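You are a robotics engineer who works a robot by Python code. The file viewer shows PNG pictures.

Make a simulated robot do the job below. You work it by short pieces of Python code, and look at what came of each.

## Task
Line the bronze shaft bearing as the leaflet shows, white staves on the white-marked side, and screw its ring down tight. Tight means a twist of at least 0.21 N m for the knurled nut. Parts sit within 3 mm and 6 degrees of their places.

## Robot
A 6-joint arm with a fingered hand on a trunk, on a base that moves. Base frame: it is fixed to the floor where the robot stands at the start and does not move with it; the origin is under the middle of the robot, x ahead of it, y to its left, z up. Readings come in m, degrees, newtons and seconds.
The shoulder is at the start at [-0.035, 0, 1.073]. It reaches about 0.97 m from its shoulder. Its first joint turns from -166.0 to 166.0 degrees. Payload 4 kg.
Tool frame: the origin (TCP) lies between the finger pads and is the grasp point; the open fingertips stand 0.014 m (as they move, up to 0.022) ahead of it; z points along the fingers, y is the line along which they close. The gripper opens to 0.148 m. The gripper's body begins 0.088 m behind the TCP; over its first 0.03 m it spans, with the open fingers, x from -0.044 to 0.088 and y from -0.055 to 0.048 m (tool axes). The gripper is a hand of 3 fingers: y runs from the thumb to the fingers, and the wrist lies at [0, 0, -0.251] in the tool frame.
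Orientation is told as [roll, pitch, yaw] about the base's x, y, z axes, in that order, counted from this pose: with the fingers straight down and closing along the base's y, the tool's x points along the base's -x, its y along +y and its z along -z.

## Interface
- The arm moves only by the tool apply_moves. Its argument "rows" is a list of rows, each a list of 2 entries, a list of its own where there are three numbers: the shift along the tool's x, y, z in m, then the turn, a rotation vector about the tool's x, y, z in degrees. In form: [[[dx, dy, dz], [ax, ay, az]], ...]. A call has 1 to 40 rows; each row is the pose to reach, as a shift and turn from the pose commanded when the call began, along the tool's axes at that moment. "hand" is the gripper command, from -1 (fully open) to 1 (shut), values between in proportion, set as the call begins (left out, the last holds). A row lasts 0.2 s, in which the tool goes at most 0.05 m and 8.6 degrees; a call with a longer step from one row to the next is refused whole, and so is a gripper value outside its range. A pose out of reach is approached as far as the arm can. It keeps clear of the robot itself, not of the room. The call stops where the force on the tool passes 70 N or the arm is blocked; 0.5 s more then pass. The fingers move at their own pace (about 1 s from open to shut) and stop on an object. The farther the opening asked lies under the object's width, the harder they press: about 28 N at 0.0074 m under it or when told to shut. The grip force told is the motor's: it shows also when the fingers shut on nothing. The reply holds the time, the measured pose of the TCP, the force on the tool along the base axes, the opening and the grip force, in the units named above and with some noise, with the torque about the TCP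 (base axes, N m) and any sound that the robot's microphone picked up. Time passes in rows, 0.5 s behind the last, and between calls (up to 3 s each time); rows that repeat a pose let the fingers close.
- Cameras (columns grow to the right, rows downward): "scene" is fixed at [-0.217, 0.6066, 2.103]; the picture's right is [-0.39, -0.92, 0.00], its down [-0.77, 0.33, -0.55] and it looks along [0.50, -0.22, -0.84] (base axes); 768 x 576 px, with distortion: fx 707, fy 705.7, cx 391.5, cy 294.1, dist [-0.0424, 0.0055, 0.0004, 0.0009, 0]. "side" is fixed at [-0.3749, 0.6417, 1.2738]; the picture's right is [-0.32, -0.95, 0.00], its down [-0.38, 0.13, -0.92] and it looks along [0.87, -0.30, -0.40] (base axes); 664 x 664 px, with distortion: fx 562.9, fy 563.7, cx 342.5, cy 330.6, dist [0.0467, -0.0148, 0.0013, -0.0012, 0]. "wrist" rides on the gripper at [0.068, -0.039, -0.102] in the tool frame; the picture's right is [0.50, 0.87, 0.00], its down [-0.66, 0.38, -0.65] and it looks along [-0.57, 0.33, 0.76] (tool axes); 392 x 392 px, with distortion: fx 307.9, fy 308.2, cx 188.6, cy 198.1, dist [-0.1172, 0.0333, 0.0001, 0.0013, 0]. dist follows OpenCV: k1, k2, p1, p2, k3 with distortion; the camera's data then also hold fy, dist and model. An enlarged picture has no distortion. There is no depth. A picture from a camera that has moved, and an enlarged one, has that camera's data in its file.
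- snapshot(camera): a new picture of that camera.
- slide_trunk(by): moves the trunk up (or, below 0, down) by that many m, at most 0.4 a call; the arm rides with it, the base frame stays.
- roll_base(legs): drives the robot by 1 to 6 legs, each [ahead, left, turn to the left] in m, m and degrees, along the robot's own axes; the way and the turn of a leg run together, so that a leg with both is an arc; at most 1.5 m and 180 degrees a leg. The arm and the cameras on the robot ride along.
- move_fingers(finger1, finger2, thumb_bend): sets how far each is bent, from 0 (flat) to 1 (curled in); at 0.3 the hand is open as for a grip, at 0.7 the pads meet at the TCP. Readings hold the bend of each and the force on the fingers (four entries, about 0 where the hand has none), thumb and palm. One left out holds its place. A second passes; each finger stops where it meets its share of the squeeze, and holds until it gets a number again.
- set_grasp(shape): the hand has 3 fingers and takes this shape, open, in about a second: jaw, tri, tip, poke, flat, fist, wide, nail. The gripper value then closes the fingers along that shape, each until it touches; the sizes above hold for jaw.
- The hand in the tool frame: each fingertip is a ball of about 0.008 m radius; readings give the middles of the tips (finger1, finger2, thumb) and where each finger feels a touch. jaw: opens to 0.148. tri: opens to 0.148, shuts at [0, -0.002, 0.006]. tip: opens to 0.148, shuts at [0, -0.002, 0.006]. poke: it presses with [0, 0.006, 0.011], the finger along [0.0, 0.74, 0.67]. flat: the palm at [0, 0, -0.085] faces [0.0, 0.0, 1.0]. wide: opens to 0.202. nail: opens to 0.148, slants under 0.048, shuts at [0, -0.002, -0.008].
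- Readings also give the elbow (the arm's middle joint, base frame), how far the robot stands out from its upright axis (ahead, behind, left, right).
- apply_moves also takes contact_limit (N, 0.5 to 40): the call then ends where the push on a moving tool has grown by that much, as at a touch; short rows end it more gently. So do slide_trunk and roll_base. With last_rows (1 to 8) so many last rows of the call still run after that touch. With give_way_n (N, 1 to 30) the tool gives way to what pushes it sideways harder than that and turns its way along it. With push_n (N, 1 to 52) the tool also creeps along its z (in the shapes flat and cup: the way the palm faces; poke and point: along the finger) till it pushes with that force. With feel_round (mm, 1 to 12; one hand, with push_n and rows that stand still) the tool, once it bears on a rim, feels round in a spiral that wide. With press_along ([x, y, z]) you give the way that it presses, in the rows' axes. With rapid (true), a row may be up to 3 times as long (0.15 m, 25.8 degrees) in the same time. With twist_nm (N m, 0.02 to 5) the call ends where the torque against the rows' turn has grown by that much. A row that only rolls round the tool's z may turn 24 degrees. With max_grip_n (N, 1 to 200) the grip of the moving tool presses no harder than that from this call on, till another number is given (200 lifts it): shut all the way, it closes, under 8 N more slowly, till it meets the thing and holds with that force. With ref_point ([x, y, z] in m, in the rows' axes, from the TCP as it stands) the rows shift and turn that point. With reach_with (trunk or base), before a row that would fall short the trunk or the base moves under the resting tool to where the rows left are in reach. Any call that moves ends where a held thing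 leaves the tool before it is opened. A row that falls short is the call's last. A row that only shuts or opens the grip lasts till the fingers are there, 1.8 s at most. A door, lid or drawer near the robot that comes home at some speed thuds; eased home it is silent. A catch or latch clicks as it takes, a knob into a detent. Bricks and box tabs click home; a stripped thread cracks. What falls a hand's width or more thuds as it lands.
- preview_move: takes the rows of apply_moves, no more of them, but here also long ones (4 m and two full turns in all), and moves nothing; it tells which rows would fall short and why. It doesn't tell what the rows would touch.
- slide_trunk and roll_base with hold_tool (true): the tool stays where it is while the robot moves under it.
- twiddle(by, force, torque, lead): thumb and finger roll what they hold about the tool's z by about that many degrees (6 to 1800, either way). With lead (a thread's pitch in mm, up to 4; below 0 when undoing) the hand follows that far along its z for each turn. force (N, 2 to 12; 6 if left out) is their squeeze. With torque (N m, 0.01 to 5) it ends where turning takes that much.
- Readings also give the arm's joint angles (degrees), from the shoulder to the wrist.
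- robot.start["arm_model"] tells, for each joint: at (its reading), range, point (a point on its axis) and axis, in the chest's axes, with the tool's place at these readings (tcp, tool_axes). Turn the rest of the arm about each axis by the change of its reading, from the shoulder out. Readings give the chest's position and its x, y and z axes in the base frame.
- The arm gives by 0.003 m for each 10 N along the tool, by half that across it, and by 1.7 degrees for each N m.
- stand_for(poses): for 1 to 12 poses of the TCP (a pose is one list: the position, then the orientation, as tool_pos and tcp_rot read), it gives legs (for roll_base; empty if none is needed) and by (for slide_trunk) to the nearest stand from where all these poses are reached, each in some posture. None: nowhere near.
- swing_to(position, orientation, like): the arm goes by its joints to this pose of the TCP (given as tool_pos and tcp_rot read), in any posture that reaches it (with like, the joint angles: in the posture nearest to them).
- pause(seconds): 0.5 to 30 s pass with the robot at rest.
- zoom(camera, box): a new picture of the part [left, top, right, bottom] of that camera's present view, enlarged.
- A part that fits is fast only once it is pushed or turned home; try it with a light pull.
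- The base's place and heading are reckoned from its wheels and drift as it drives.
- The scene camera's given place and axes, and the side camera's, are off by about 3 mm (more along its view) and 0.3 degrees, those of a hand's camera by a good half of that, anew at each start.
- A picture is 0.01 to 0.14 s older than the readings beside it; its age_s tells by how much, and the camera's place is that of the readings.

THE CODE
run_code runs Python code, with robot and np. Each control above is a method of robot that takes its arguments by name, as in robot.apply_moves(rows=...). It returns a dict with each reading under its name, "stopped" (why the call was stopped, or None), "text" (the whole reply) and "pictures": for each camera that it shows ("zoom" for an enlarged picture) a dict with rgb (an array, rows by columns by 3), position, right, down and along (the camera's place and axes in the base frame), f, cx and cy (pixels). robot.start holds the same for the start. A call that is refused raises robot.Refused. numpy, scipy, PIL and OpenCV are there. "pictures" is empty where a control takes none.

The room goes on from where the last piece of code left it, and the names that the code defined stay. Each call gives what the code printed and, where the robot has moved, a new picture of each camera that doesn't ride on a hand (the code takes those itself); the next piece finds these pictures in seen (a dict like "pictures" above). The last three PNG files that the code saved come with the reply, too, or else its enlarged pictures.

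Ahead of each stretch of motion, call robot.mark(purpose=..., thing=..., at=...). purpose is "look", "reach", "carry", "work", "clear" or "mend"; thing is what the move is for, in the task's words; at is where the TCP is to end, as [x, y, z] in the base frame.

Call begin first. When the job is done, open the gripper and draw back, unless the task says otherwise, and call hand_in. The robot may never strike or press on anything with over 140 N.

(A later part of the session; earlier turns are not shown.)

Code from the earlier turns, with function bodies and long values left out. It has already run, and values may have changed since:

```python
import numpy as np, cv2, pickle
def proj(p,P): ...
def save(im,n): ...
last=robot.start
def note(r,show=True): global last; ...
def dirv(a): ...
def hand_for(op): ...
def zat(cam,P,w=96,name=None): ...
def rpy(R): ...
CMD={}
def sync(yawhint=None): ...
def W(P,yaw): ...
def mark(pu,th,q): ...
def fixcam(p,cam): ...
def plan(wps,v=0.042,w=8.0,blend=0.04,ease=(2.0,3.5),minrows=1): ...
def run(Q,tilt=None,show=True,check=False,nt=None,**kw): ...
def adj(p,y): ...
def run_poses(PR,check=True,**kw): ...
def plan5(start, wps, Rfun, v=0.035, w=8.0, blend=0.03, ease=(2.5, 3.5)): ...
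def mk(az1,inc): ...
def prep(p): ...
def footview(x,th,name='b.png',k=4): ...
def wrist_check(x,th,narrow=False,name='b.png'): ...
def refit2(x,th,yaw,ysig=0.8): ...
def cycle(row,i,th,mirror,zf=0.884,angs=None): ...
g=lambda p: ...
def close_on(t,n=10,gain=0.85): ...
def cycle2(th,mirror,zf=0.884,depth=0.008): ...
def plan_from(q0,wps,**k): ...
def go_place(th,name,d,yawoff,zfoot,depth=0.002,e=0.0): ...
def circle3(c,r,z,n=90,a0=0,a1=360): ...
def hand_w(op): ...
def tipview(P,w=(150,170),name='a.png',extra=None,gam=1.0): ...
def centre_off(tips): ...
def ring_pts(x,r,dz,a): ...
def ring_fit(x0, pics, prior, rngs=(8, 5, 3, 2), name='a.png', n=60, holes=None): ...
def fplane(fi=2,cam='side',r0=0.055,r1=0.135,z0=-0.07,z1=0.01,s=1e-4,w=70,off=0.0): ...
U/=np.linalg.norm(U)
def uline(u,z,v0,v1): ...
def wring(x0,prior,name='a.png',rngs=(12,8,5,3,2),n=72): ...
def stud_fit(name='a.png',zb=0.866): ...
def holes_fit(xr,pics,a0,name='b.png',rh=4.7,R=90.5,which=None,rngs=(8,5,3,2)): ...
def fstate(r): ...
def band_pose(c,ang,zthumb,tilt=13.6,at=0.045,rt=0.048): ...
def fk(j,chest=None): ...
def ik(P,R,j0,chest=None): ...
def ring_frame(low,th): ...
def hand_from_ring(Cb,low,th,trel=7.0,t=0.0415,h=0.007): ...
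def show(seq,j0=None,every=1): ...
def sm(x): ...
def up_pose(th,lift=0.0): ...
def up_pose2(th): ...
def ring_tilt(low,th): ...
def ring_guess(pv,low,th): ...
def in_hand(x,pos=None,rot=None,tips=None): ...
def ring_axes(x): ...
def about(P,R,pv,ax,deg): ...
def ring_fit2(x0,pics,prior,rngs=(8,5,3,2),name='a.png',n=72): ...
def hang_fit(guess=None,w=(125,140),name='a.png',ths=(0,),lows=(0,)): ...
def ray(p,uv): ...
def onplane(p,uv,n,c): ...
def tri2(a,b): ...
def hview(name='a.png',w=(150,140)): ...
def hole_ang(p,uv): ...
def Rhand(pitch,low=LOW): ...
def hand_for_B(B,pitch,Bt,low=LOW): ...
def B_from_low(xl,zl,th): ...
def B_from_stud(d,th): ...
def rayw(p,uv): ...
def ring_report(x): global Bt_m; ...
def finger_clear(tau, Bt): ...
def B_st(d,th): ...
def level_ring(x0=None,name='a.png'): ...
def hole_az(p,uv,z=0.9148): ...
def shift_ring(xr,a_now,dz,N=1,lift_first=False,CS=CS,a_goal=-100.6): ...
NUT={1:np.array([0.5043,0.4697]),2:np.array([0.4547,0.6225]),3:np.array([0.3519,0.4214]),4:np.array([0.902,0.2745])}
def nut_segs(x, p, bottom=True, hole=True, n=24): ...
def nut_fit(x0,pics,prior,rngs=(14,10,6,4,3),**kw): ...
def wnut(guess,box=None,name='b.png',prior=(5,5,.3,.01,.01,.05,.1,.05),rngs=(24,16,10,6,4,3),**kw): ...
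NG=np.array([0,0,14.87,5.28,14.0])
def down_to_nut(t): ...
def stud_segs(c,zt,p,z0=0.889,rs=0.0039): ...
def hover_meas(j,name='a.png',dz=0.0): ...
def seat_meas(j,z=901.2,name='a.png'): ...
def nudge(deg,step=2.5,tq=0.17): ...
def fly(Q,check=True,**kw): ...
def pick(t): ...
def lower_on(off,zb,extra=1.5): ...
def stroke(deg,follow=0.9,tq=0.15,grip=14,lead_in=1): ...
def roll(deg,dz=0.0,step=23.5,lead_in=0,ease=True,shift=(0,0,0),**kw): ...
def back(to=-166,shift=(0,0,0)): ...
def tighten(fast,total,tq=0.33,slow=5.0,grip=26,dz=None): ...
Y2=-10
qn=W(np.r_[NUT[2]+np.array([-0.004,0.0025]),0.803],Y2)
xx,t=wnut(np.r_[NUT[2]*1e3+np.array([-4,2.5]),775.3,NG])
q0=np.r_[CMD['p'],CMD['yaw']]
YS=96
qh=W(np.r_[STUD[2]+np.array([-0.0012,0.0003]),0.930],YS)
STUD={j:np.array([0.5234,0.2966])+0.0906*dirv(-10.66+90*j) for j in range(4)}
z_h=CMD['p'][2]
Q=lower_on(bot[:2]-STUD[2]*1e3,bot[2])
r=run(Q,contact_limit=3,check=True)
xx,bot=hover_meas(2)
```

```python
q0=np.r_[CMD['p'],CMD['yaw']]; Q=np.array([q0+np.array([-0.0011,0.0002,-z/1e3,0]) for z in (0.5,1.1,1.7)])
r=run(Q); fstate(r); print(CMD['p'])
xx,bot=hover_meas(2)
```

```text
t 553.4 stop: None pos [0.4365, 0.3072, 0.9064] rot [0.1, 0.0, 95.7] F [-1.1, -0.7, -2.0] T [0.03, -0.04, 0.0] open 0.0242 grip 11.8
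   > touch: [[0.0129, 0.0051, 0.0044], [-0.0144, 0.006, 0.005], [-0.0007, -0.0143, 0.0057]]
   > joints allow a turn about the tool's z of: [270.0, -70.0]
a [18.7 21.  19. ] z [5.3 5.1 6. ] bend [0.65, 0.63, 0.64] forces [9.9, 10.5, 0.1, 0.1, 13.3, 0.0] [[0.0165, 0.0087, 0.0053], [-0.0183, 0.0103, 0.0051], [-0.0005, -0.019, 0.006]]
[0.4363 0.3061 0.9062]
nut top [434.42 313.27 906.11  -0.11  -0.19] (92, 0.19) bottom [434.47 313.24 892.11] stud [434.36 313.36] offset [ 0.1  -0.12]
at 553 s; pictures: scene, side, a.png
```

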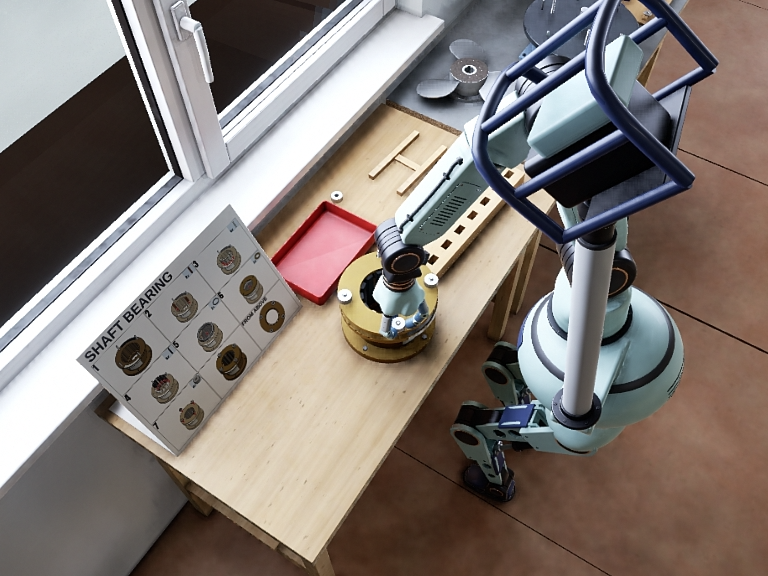

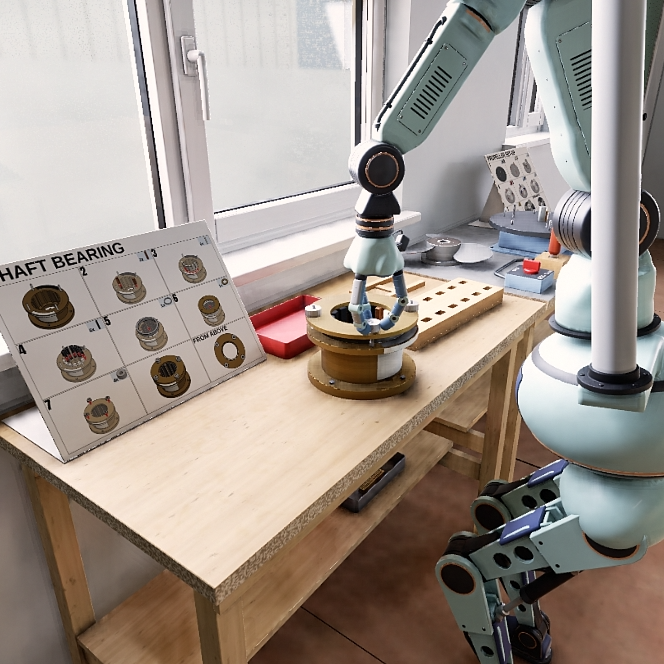

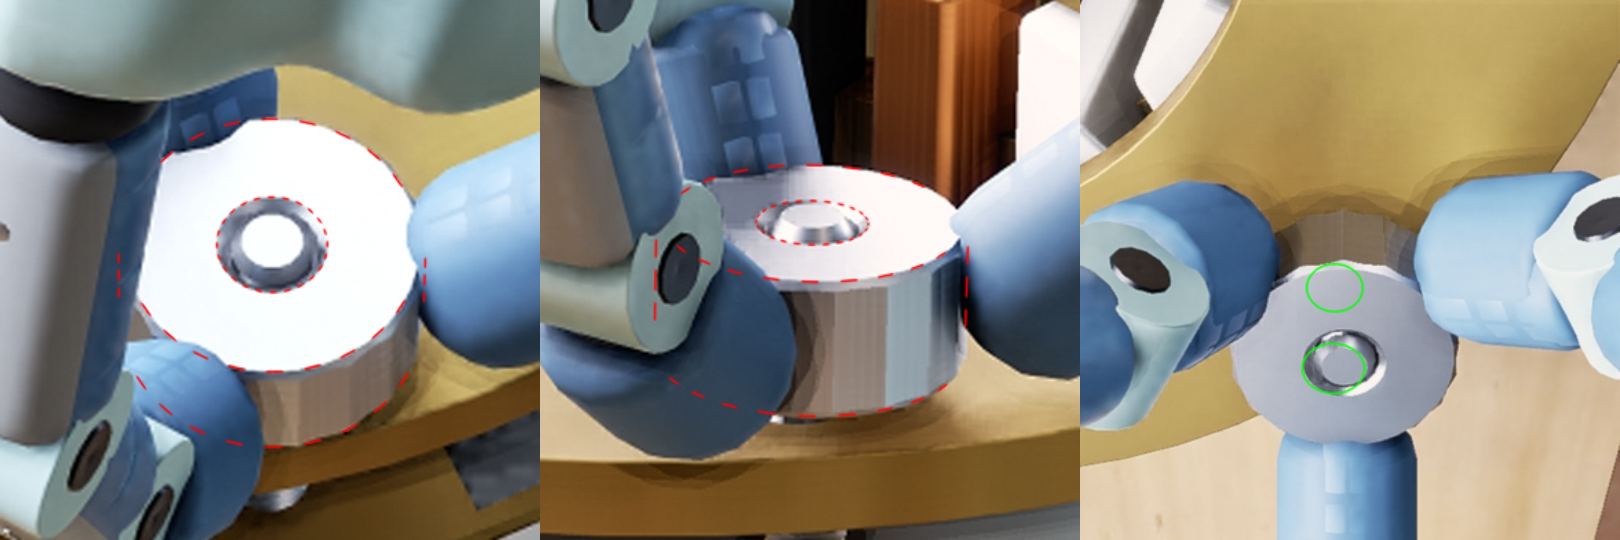

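```python
def run_down(j,follow=0.75):
    mark('work','knurled nut',CMD['p']-np.array([0,0,0.004]))
    r=stroke(168-last['joint angles'][6],lead_in=0,follow=follow); xx=seat_meas(j,z=904)
    for k in range(3):
        if r['stopped']: return xx
        F=np.array(r['wrist_force']); sh=np.clip(np.r_[F[:2],0]*0.0001,-0.0007,0.0007) if k<2 else np.zeros(3)
        r=back(shift=sh); r=stroke(334,grip=16,follow=follow); print(r['joint angles'][6],CMD['p'],r['finger forces'])
        xx=seat_meas(j,z=xx[2]-2.5)
    return xx
xx=run_down(2)
```

```text
t 556.4 stop: None pos [0.4356, 0.3073, 0.9061] rot [-0.2, 0.1, -176.0] F [0.5, 0.6, 0.3] T [0.05, 0.04, -0.03] open 0.0238 grip 13.6
   > touch: [[0.0128, 0.0051, 0.005], [-0.0137, 0.0059, 0.0047], [-0.0001, -0.0137, 0.0066]]
   > joints allow a turn about the tool's z of: [0.0, -340.0]
nut on stud 2 [434.43 313.26 905.17  -0.08  -0.16] (95, 0.18) gap to ring 4.02
t 560.8 stop: None pos [0.4369, 0.3062, 0.9054] rot [0.2, 0.2, 158.5] F [0.1, -0.3, 0.0] T [-0.02, 0.02, 0.0] open 0.0399 grip 0.1
   > joints allow a turn about the tool's z of: [340.0, 0.0]
t 565.4 stop: None pos [0.4363, 0.3066, 0.904] rot [0.1, -0.2, -175.6] F [2.4, 2.3, 0.0] T [0.02, -0.01, 0.02] open 0.0261 grip 16.1
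   > touch: [[0.012, 0.0074, 0.0054], [-0.0114, 0.0076, 0.0047], [-0.0011, -0.0148, 0.0047]]
   > joints allow a turn about the tool's z of: [0.0, -340.0]
167.7 [0.4363 0.3067 0.9046] [12.6, 14.7, 0.0, 0.1, 14.7, 0.0]
nut on stud 2 [434.44 313.23 904.    -0.01  -0.11] (90, 0.23) gap to ring 2.85
t 569.9 stop: None pos [0.4361, 0.3064, 0.9045] rot [0.1, 0.2, 158.6] F [0.3, 0.1, -0.3] T [-0.04, -0.02, 0.01] open 0.0382 grip 0.0
   > joints allow a turn about the tool's z of: [340.0, 0.0]
t 574.6 stop: None pos [0.436, 0.3071, 0.9035] rot [-0.1, 0.2, -175.8] F [0.8, 2.4, 0.5] T [0.02, 0.0, -0.02] open 0.0239 grip 11.1
   > touch: [[0.0121, 0.006, 0.0047], [-0.0134, 0.0074, 0.0064], [0.0009, -0.0139, 0.006]]
   > joints allow a turn about the tool's z of: [0.0, -340.0]
168.7 [0.4369 0.3065 0.903 ] [10.2, 10.0, 0.1, 0.0, 11.8, 0.0]
nut on stud 2 [434.45 313.23 902.85  -0.06  -0.15] (92, 0.26) gap to ring 1.70
t 579.1 stop: None pos [0.4367, 0.3064, 0.905] rot [-0.1, -0.1, 159.0] F [-0.3, -0.2, 0.0] T [0.0, -0.01, -0.01] open 0.038 grip 0.0
   > joints allow a turn about the tool's z of: [340.0, 0.0]
t 583.4 stop: None pos [0.4363, 0.3058, 0.9033] rot [-0.1, -0.2, -175.1] F [0.1, -0.4, -0.5] T [0.01, 0.04, 0.03] open 0.0237 grip 16.3
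   > touch: [[0.0129, 0.0056, 0.0051], [-0.0122, 0.006, 0.0056], [-0.0004, -0.0151, 0.0053]]
   > joints allow a turn about the tool's z of: [0.0, -340.0]
167.1 [0.4361 0.3071 0.903 ] [11.6, 15.6, 0.0, 0.1, 16.7, 0.1]
nut on stud 2 [434.42 313.23 901.74  -0.13  -0.19] (95, 0.23) gap to ring 0.59
at 583 s; pictures: scene, side, a.png
```

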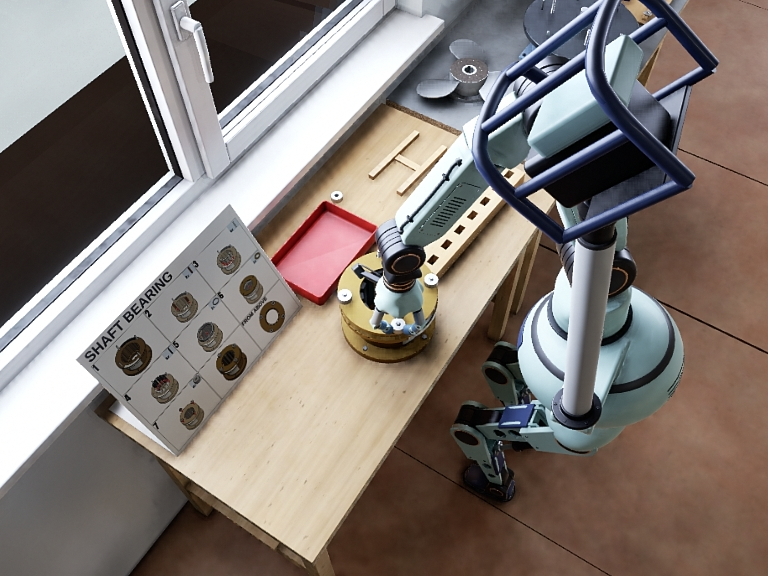

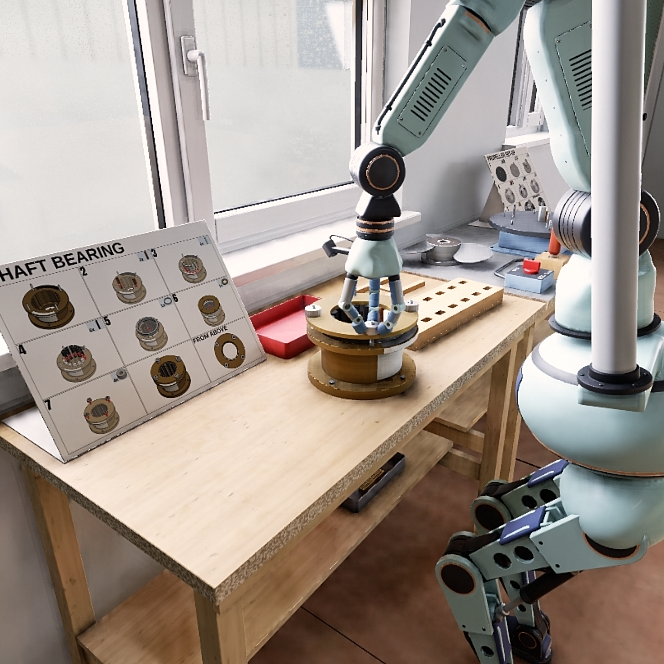

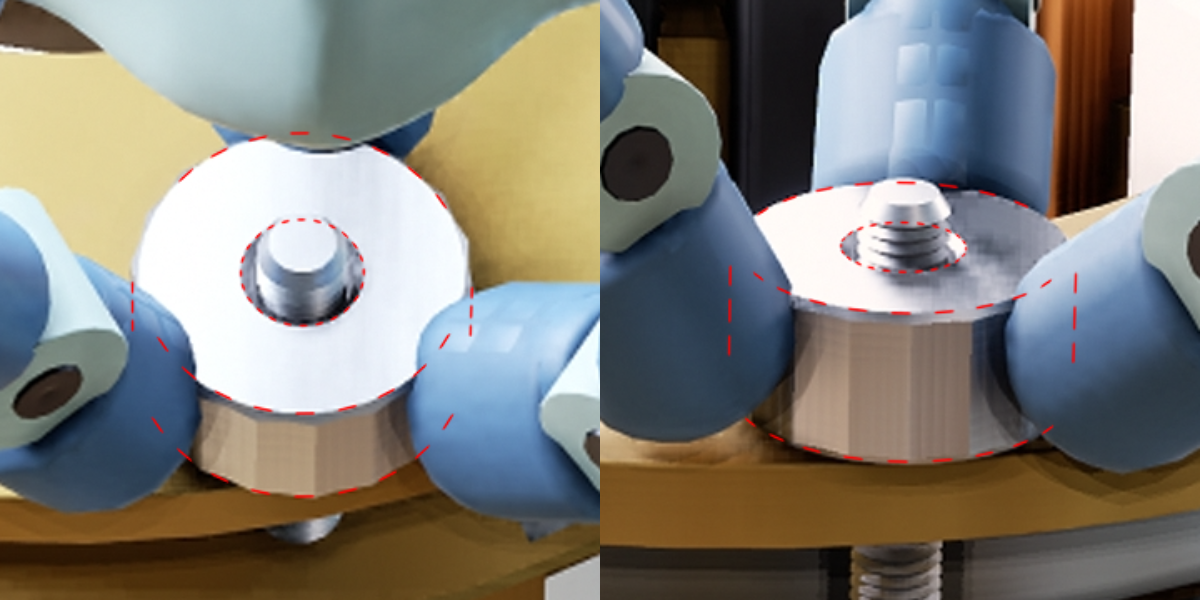

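```python
r=back(-125)
r=tighten(130,169-last['joint angles'][6],tq=0.34); fstate(r); print(r['joint angles'][6])
xx=seat_meas(2,z=900.8)
```

```text
t 588.0 stop: None pos [0.4363, 0.3059, 0.9033] rot [0.0, 0.0, 117.1] F [0.0, -0.8, -0.2] T [0.02, 0.0, -0.03] open 0.0374 grip 0.1
   > joints allow a turn about the tool's z of: [290.0, -40.0]
t 597.6 stop: stopped in row 35: the torque grew by the amount asked; the commanded pose is now the measured one pos [0.4373, 0.3087, 0.8997] rot [-0.3, 0.1, -160.6] F [0.8, 1.0, 0.5] T [-0.01, 0.05, 0.27] open 0.023 grip 26.3
   > touch: [[0.0109, 0.0086, 0.005], [-0.0134, 0.0076, 0.0063], [-0.0009, -0.0143, 0.0048]]
   > joints allow a turn about the tool's z of: [20.0, -320.0]
   > stopped in row 35: the torque grew by the amount asked; the commanded pose is now the measured one
turned 277.4
a [16.9 20.4 18.2] z [4.2 6.  5. ] bend [0.65, 0.64, 0.64] forces [24.7, 28.1, 0.0, 0.0, 20.6, 0.0] [[0.0148, 0.0082, 0.0042], [-0.017, 0.0113, 0.006], [0.0, -0.0182, 0.005]]
152.7
nut on stud 2 [434.39 313.26 900.86  -0.04  -0.17] (93, 0.2) gap to ring -0.29
at 598 s; pictures: scene, side, a.png
```

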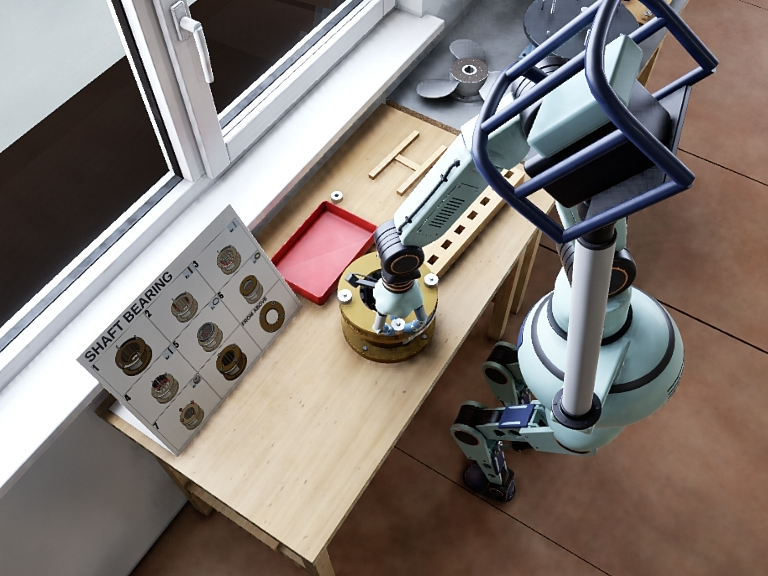

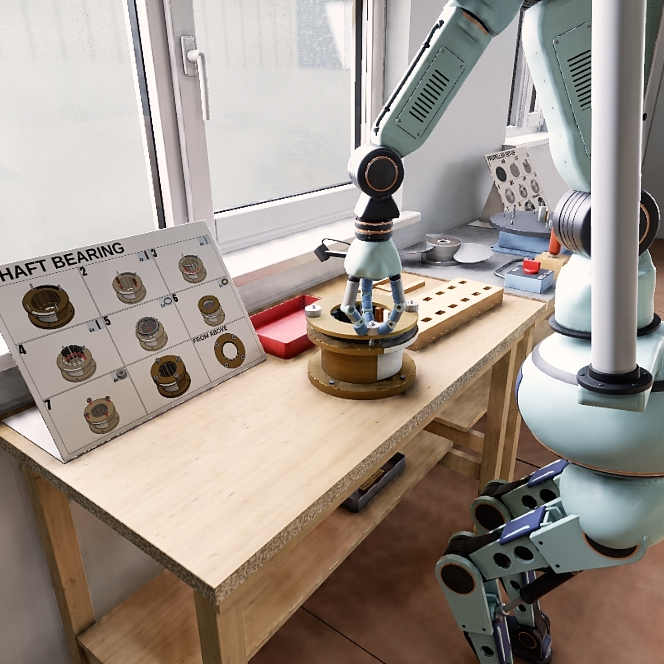

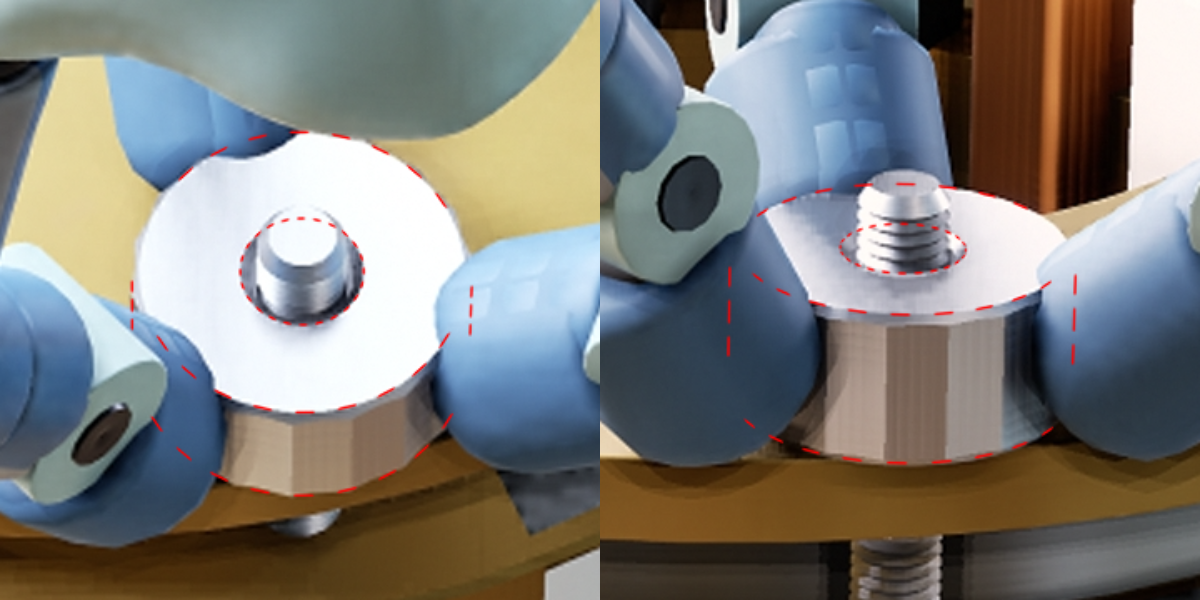

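```python
x,pics=level_ring(np.r_[524.3,297,887.2,0,0,103.2,57.85,7.8],'a.png')
x3=seat_meas(3,z=900.8,name='c.png'); x1=seat_meas(1,z=900.8,name='d.png')
```

```text
ring [524.57 297.62 887.03  -0.03  -0.06] (308, 0.23)
nut on stud 3 [506.66 207.52 901.1   -0.2    0.16] (101, 0.26) gap to ring -0.05
nut on stud 1 [540.17 385.61 900.84  -0.04  -0.16] (104, 0.3) gap to ring -0.31
at 598 s; pictures: a.png, c.png, d.png
```

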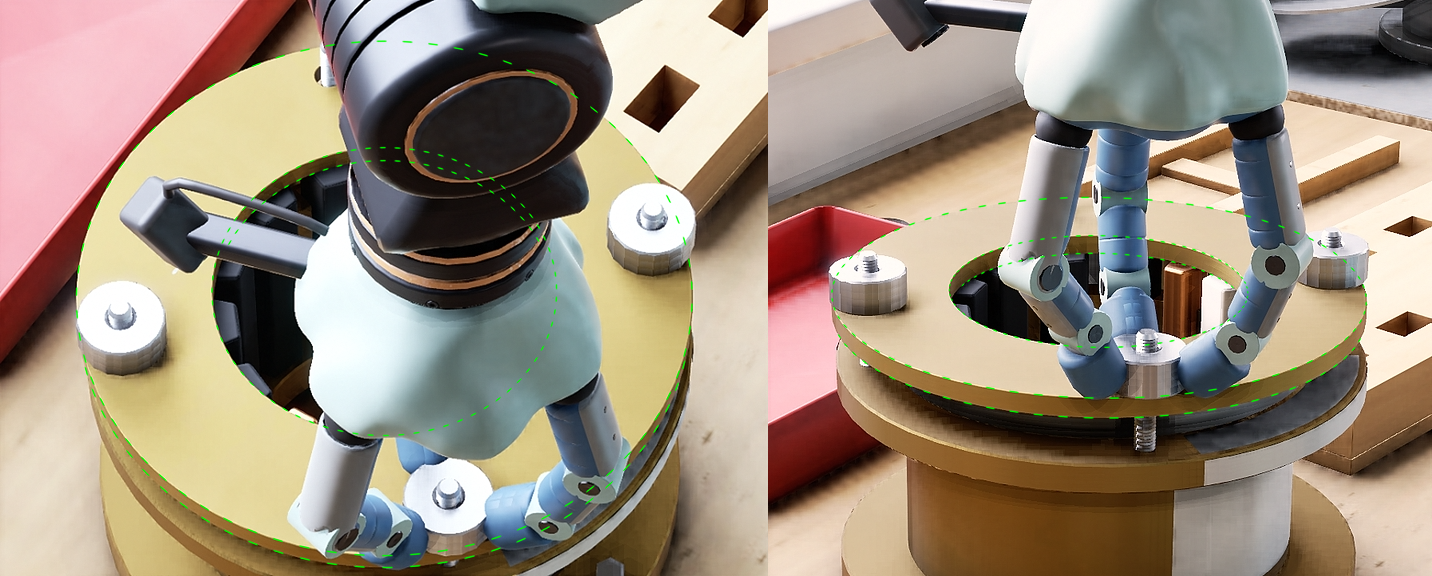

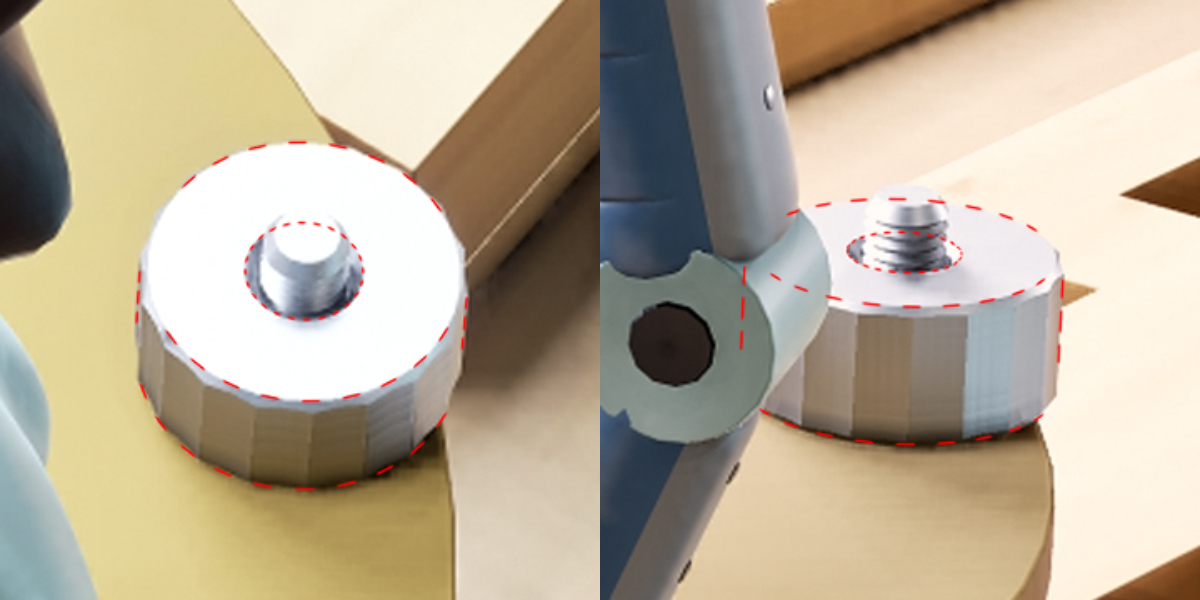

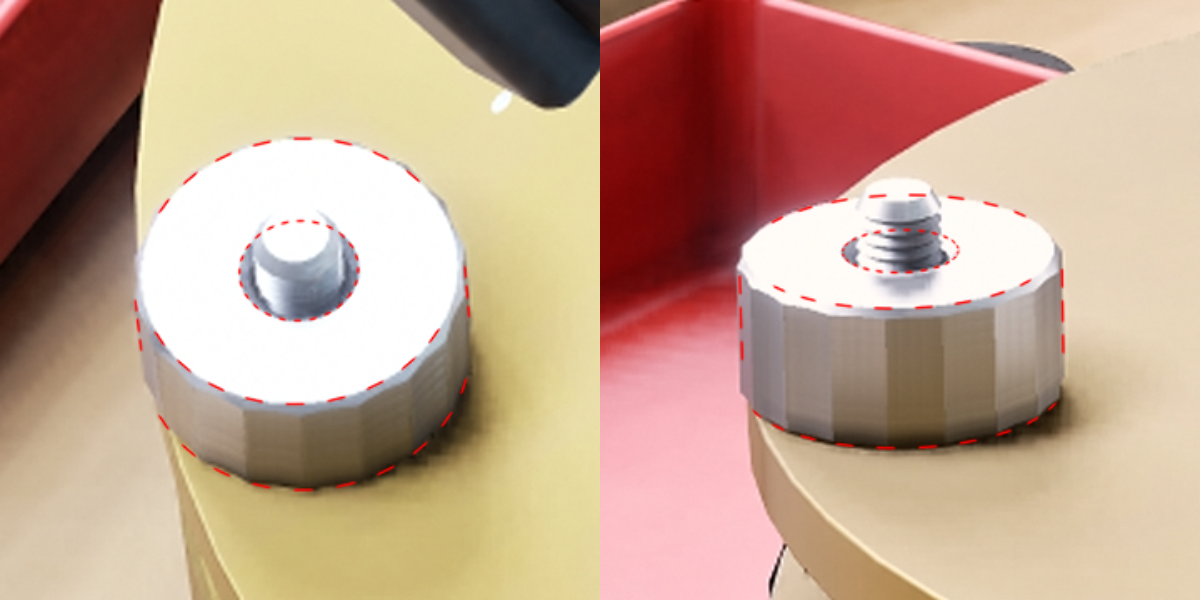

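```python
def step(deg,j,z=900.8,meas=True):
    n=max(1,int(np.ceil(deg/4))); rows=[[[0,0,0],[0,0,float(deg*(i+1)/n)]] for i in range(n)]
    r=note(robot.apply_moves(rows=rows,twist_nm=0.45),show=False); sync(CMD['yaw']-deg)
    T=np.array(r['fingertips']); extra=[l for l in r['text'].split('\n') if 'ound' in l or 'stop' in l]
    print('j6 %.1f Tz %.2f F'%(r['joint angles'][6],r['ft_torque'][2]),r['wrist_force'],'tip az',np.round(np.degrees(np.arctan2(T[:,1],T[:,0]))),extra)
    return r
mark('work','knurled nut',CMD['p'])
for k in range(2):
    r=step(8,2); xx=seat_meas(2,z=900.5,name='a%d.png'%k)
    if r['ft_torque'][2]>0.42: break
```

```text
j6 160.6 Tz 0.44 F [1.7, 0.6, 1.2] tip az [ 26. 146. -90.] []
nut on stud 2 [434.38 313.26 900.85  -0.01  -0.24] (91, 0.25) gap to ring -0.30
at 598 s; pictures: scene, side, a0.png
```

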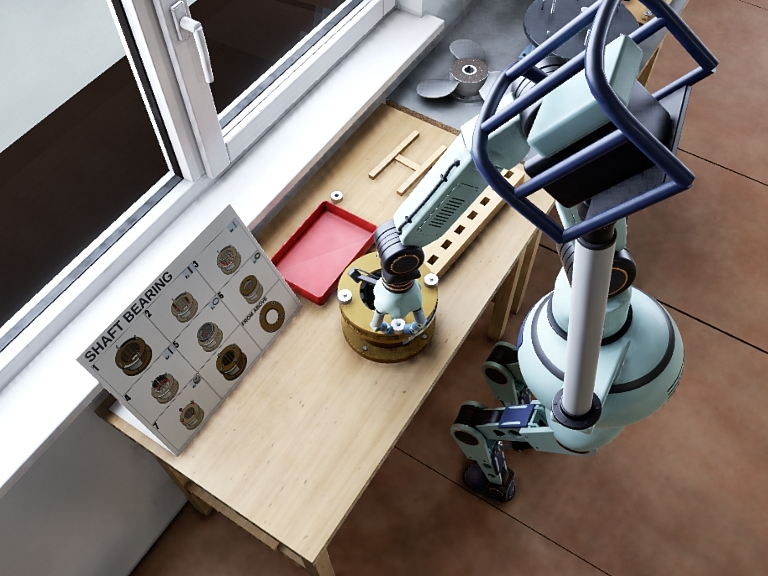

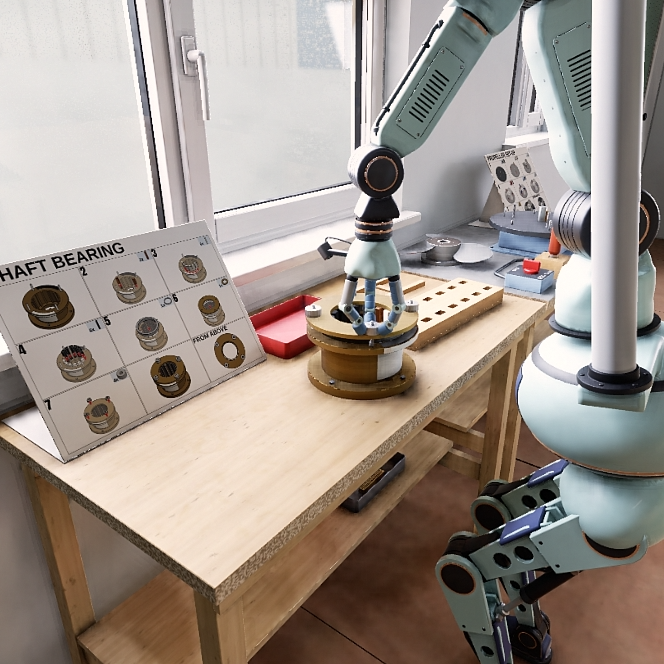

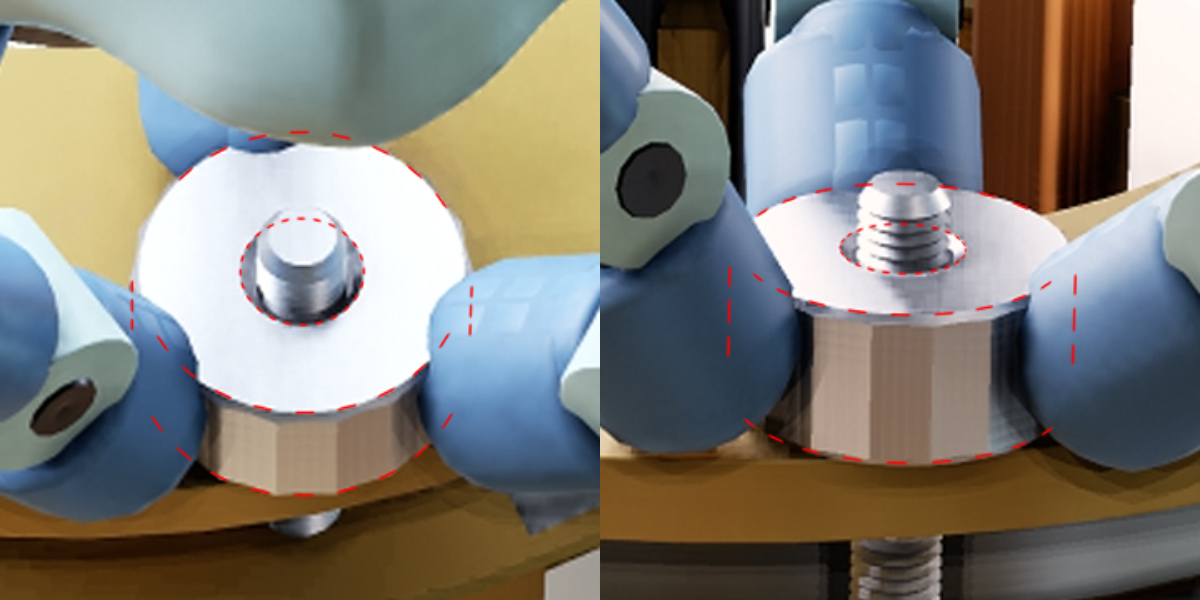

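```python
p=fixcam(zat('scene',np.r_[NUT[4],0.79],150),'scene'); im=p['rgb'].copy()
for a in range(0,360,30):
    for rr in (0.05,):
        u,v=proj(p,np.r_[NUT[4]+rr*dirv(a),0.802]).astype(int); cv2.circle(im,(int(u),int(v)),2,(0,0,255),-1); cv2.putText(im,str(a),(int(u),int(v)),0,0.35,(0,0,255),1)
Vv=np.array([-U[1],U[0]])
for zz,col in ((0.88,(0,160,0)),(0.85,(255,0,255))):
    c=NUT[4]+(0.954-NUT[4]@U)*U; a,b=proj(p,np.array([np.r_[c-0.15*Vv,zz],np.r_[c+0.15*Vv,zz]])); cv2.line(im,tuple(a.astype(int)),tuple(b.astype(int)),col,1)
p2=fixcam(zat('side',np.r_[NUT[4],0.82],150),'side'); im2=p2['rgb'].copy()
for zz,col in ((0.88,(0,160,0)),(0.85,(255,0,255))):
    c=NUT[4]+(0.954-NUT[4]@U)*U; a,b=proj(p2,np.array([np.r_[c-0.15*Vv,zz],np.r_[c+0.15*Vv,zz]])); cv2.line(im2,tuple(a.astype(int)),tuple(b.astype(int)),col,1)
save(np.hstack([im,im2[44:620]]),'a.png'); print(NUT[4]@U,U)
```

```text
0.8995462882323766 [0.8246 0.5657]
at 598 s; pictures: a.png
```

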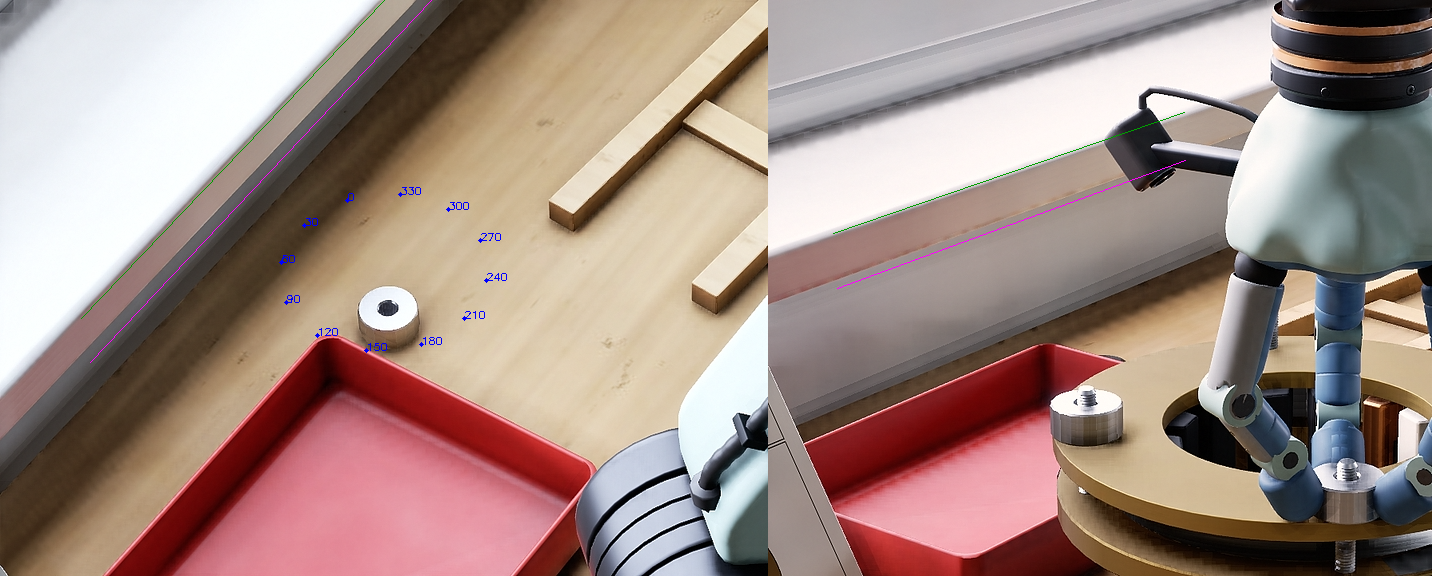

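```python
CMD['yaw']=rpy(CMD['R'])[2]; q0=np.r_[CMD['p'],CMD['yaw']]; Y4=-56; print(q0)
qn=W(np.r_[NUT[4]-0.002*U,0.805],Y4)
Q=plan([q0+np.array([0,0,0.047,7]),np.r_[qn[:2]-0.004*U,0.935,Y4-4],qn],w=8.2,blend=[0.015,0.04],ease=(1.6,3.5)); Q=np.vstack([q0,Q]); print(len(Q)); print(np.round(Q[[0,1,2,3,4,-7,-6,-5,-4,-3]],3))
mark('reach','knurled nut',W(np.r_[NUT[4],0.777],Y4))
r=run(Q,hand=hand_for(0.046),max_grip_n=12,check=True,nt=(3,len(Q))); fstate(r); print(rpy(CMD['R']),CMD['yaw'],r['joint angles'])
xx,t=wnut(np.r_[NUT[4]*1e3,775.3,NG],rngs=(32,24,16,10,6,4,3))
pa=zat('scene',np.r_[NUT[4],0.86],130);pb=zat('side',np.r_[NUT[4],0.86],110); pw=robot.snapshot(camera='wrist')['pictures']['wrist']
save(np.hstack([pa['rgb'],pb['rgb'][44:620],cv2.resize(pw['rgb'],(576,576))]),'a.png')
```

```text
[   0.4372    0.3078    0.901  -169.1931]
21
[[   0.437    0.308    0.901 -169.193]
 [   0.437    0.308    0.907 -168.261]
 [   0.44     0.308    0.942 -162.494]
 [   0.471    0.304    0.947 -154.64 ]
 [   0.507    0.301    0.946 -146.787]
 [   0.864    0.266    0.936  -68.251]
 [   0.896    0.263    0.919  -60.783]
 [   0.902    0.263    0.88   -58.45 ]
 [   0.903    0.263    0.84   -57.31 ]
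 [   0.904    0.264    0.817  -56.645]]
t 603.9 stop: None pos [0.9038, 0.2641, 0.8039] rot [0.0, 0.2, -56.4] F [0.7, 0.6, -0.2] T [-0.01, 0.02, 0.02] open 0.0459 grip 0.1
   > joints allow a turn about the tool's z of: [180.0, -160.0]
a [31.8 30.2 31.9] z [5.8 6.1 6.1] bend [0.58, 0.58, 0.58] forces [0.1, 0.1, 0.0, 0.0, 0.0, 0.0] [[0.0276, 0.0157, 0.0058], [-0.0265, 0.0145, 0.0061], [0.0005, -0.0319, 0.0061]]
[  0.    0.  -56.3] -56.3 [10.8, 50.9, 0.0, 64.5, 2.5, 54.9, -7.5]
wrist nut [901.63 276.86 775.17  -0.    -0.  ] (56, 0.12) in tool [ 2.38  2.54 29.83]
at 604 s; pictures: scene, side, b.png
```

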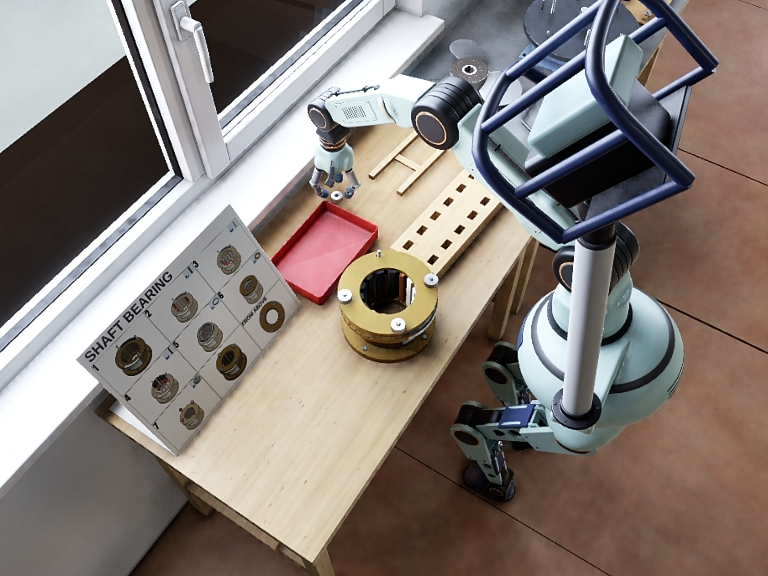

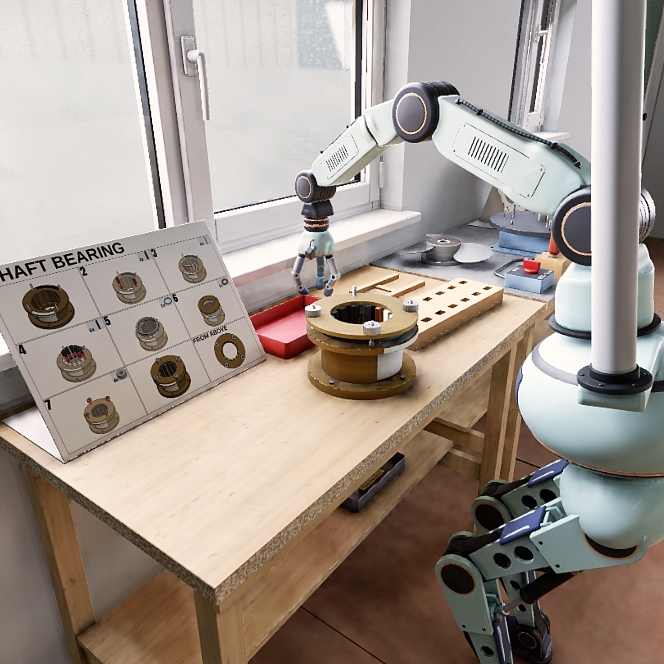

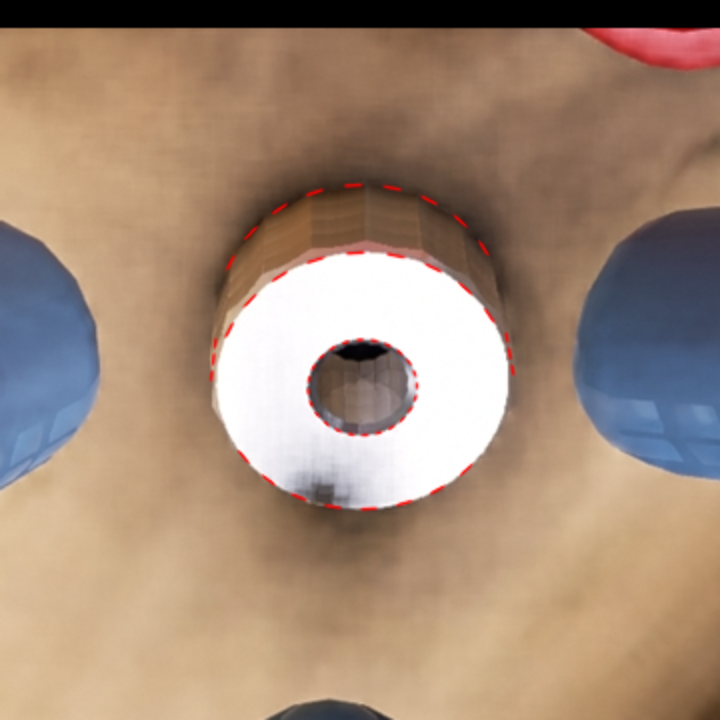

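```python
pa=zat('scene',np.r_[NUT[4],0.86],130);pb=zat('side',np.r_[NUT[4],0.86],110); pw=robot.snapshot(camera='wrist')['pictures']['wrist']
save(np.hstack([pa['rgb'],pb['rgb'][44:620]]),'a.png'); save(cv2.resize(pw['rgb'],(784,784)),'b.png')
```

```text
at 604 s; pictures: a.png, b.png
```

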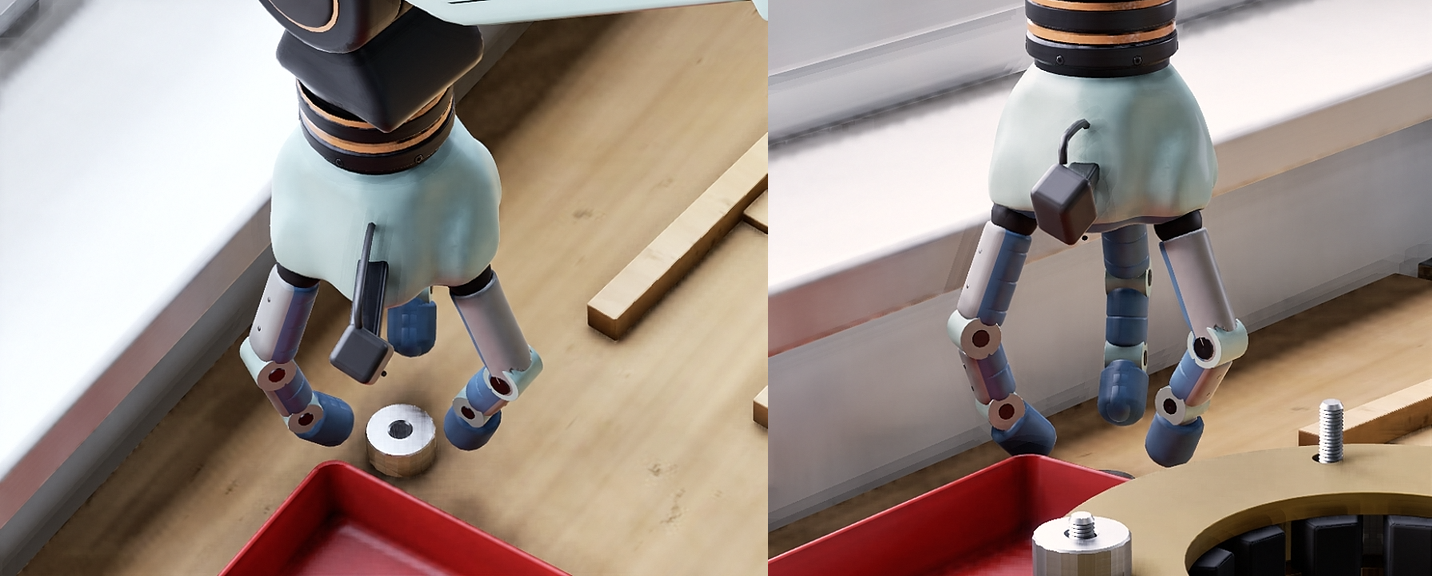

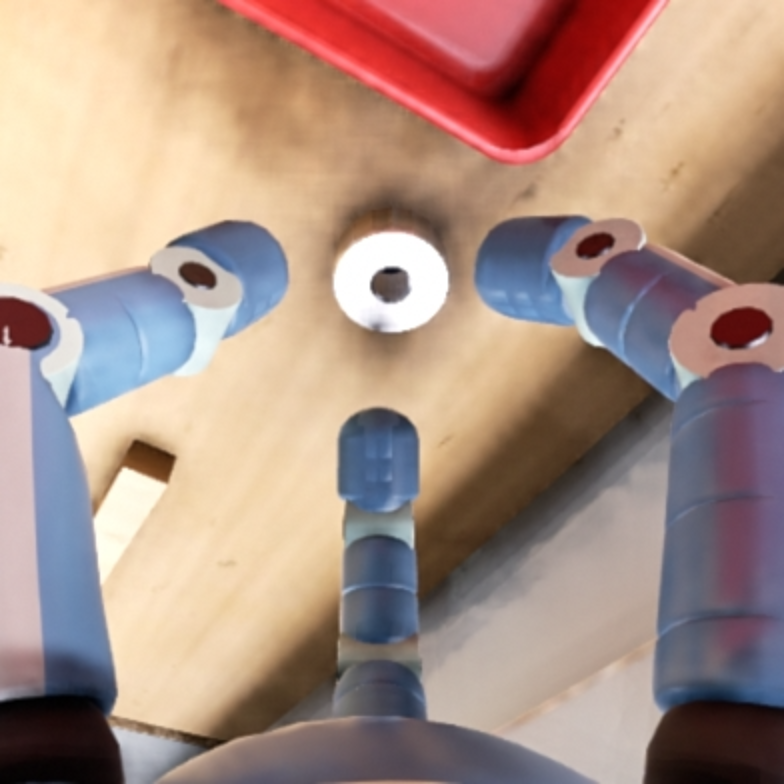

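```python
Q=down_to_nut(t); r=run(Q,contact_limit=5)
assert abs(r['wrist_force'][2])<3 and not r['stopped']
r=run(np.array([Q[-1]]),hand=1.0,max_grip_n=12); fstate(r); assert 0.020<r['opening']<0.030
q0=np.r_[CMD['p'],CMD['yaw']]; YS=84; qh=W(np.r_[STUD[0]+np.array([-0.0012,0.0003]),0.930],YS)
Q=plan([np.r_[q0[:2]-0.003*U,0.86,q0[3]+2],np.r_[q0[:2]-0.035*U,0.95,q0[3]+26],qh+np.array([0,0,0.018,-5]),qh],w=8.2,blend=[0.02,0.035,0.025],ease=(2.0,3.5)); print(len(Q)); print(np.round(np.c_[Q,Q[:,:2]@U][:9],3))
mark('carry','knurled nut',W(np.r_[STUD[0],0.907],YS))
r=run(np.vstack([Q,Q[-1:]]),check=True); fstate(r); print(r['joint angles'])
xx,bot=hover_meas(0)
```

```text
t 605.5 stop: None pos [0.9058, 0.2685, 0.7761] rot [0.0, 0.2, -56.4] F [-0.7, 0.4, -0.2] T [-0.01, 0.0, 0.04] open 0.0459 grip 0.1
   > joints allow a turn about the tool's z of: [180.0, -160.0]
t 606.8 stop: None pos [0.9058, 0.2687, 0.7761] rot [0.0, 0.2, -56.4] F [0.2, 0.2, 0.3] T [0.01, 0.01, 0.06] open 0.0269 grip 5.4
   > mean force: [0.1, -0.02, 0.28]
   > touch: [[0.0099, 0.0081, 0.0062], [-0.0129, 0.0075, 0.0061], [-0.0013, -0.0155, 0.0059]]
   > joints allow a turn about the tool's z of: [180.0, -160.0]
a [18.9 21.3 21.7] z [6.  5.4 6.4] bend [0.64, 0.63, 0.62] forces [1.1, 1.2, 0.1, 0.0, 1.0, 0.1] [[0.0165, 0.0092, 0.006], [-0.0187, 0.0101, 0.0054], [-0.0005, -0.0217, 0.0064]]
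23
[[  0.906   0.268   0.781 -56.196   0.899]
 [  0.905   0.268   0.806 -55.593   0.898]
 [  0.904   0.267   0.846 -54.535   0.896]
 [  0.897   0.262   0.882 -48.338   0.888]
 [  0.888   0.256   0.912 -40.519   0.878]
 [  0.878   0.252   0.935 -32.699   0.866]
 [  0.863   0.251   0.946 -24.88    0.853]
 [  0.845   0.251   0.95  -17.06    0.839]
 [  0.826   0.253   0.95   -9.241   0.825]]
t 612.0 stop: None pos [0.6157, 0.2742, 0.9291] rot [0.2, -0.1, 83.6] F [0.1, 0.0, -0.6] T [0.02, 0.05, -0.01] open 0.0244 grip 12.2
   > touch: [[0.0111, 0.0089, 0.0045], [-0.0124, 0.008, 0.0063], [-0.0017, -0.0139, 0.0059]]
   > joints allow a turn about the tool's z of: [290.0, -40.0]
a [19.5 20.1 19.5] z [5.1 5.7 5.1] bend [0.64, 0.64, 0.63] forces [8.8, 13.4, 0.0, 0.0, 10.4, 0.0] [[0.0162, 0.0108, 0.0051], [-0.0176, 0.0098, 0.0057], [-0.0009, -0.0195, 0.0051]]
[-9.5, 9.9, 0.0, 118.3, -2.1, 42.2, -124.7]
nut top [612.04 281.12 928.32  -1.38  -0.04] (92, 0.32) bottom [612.05 280.79 914.32] stud [612.44 279.84] offset [-0.39  0.95]
at 612 s; pictures: scene, side, a.png
```

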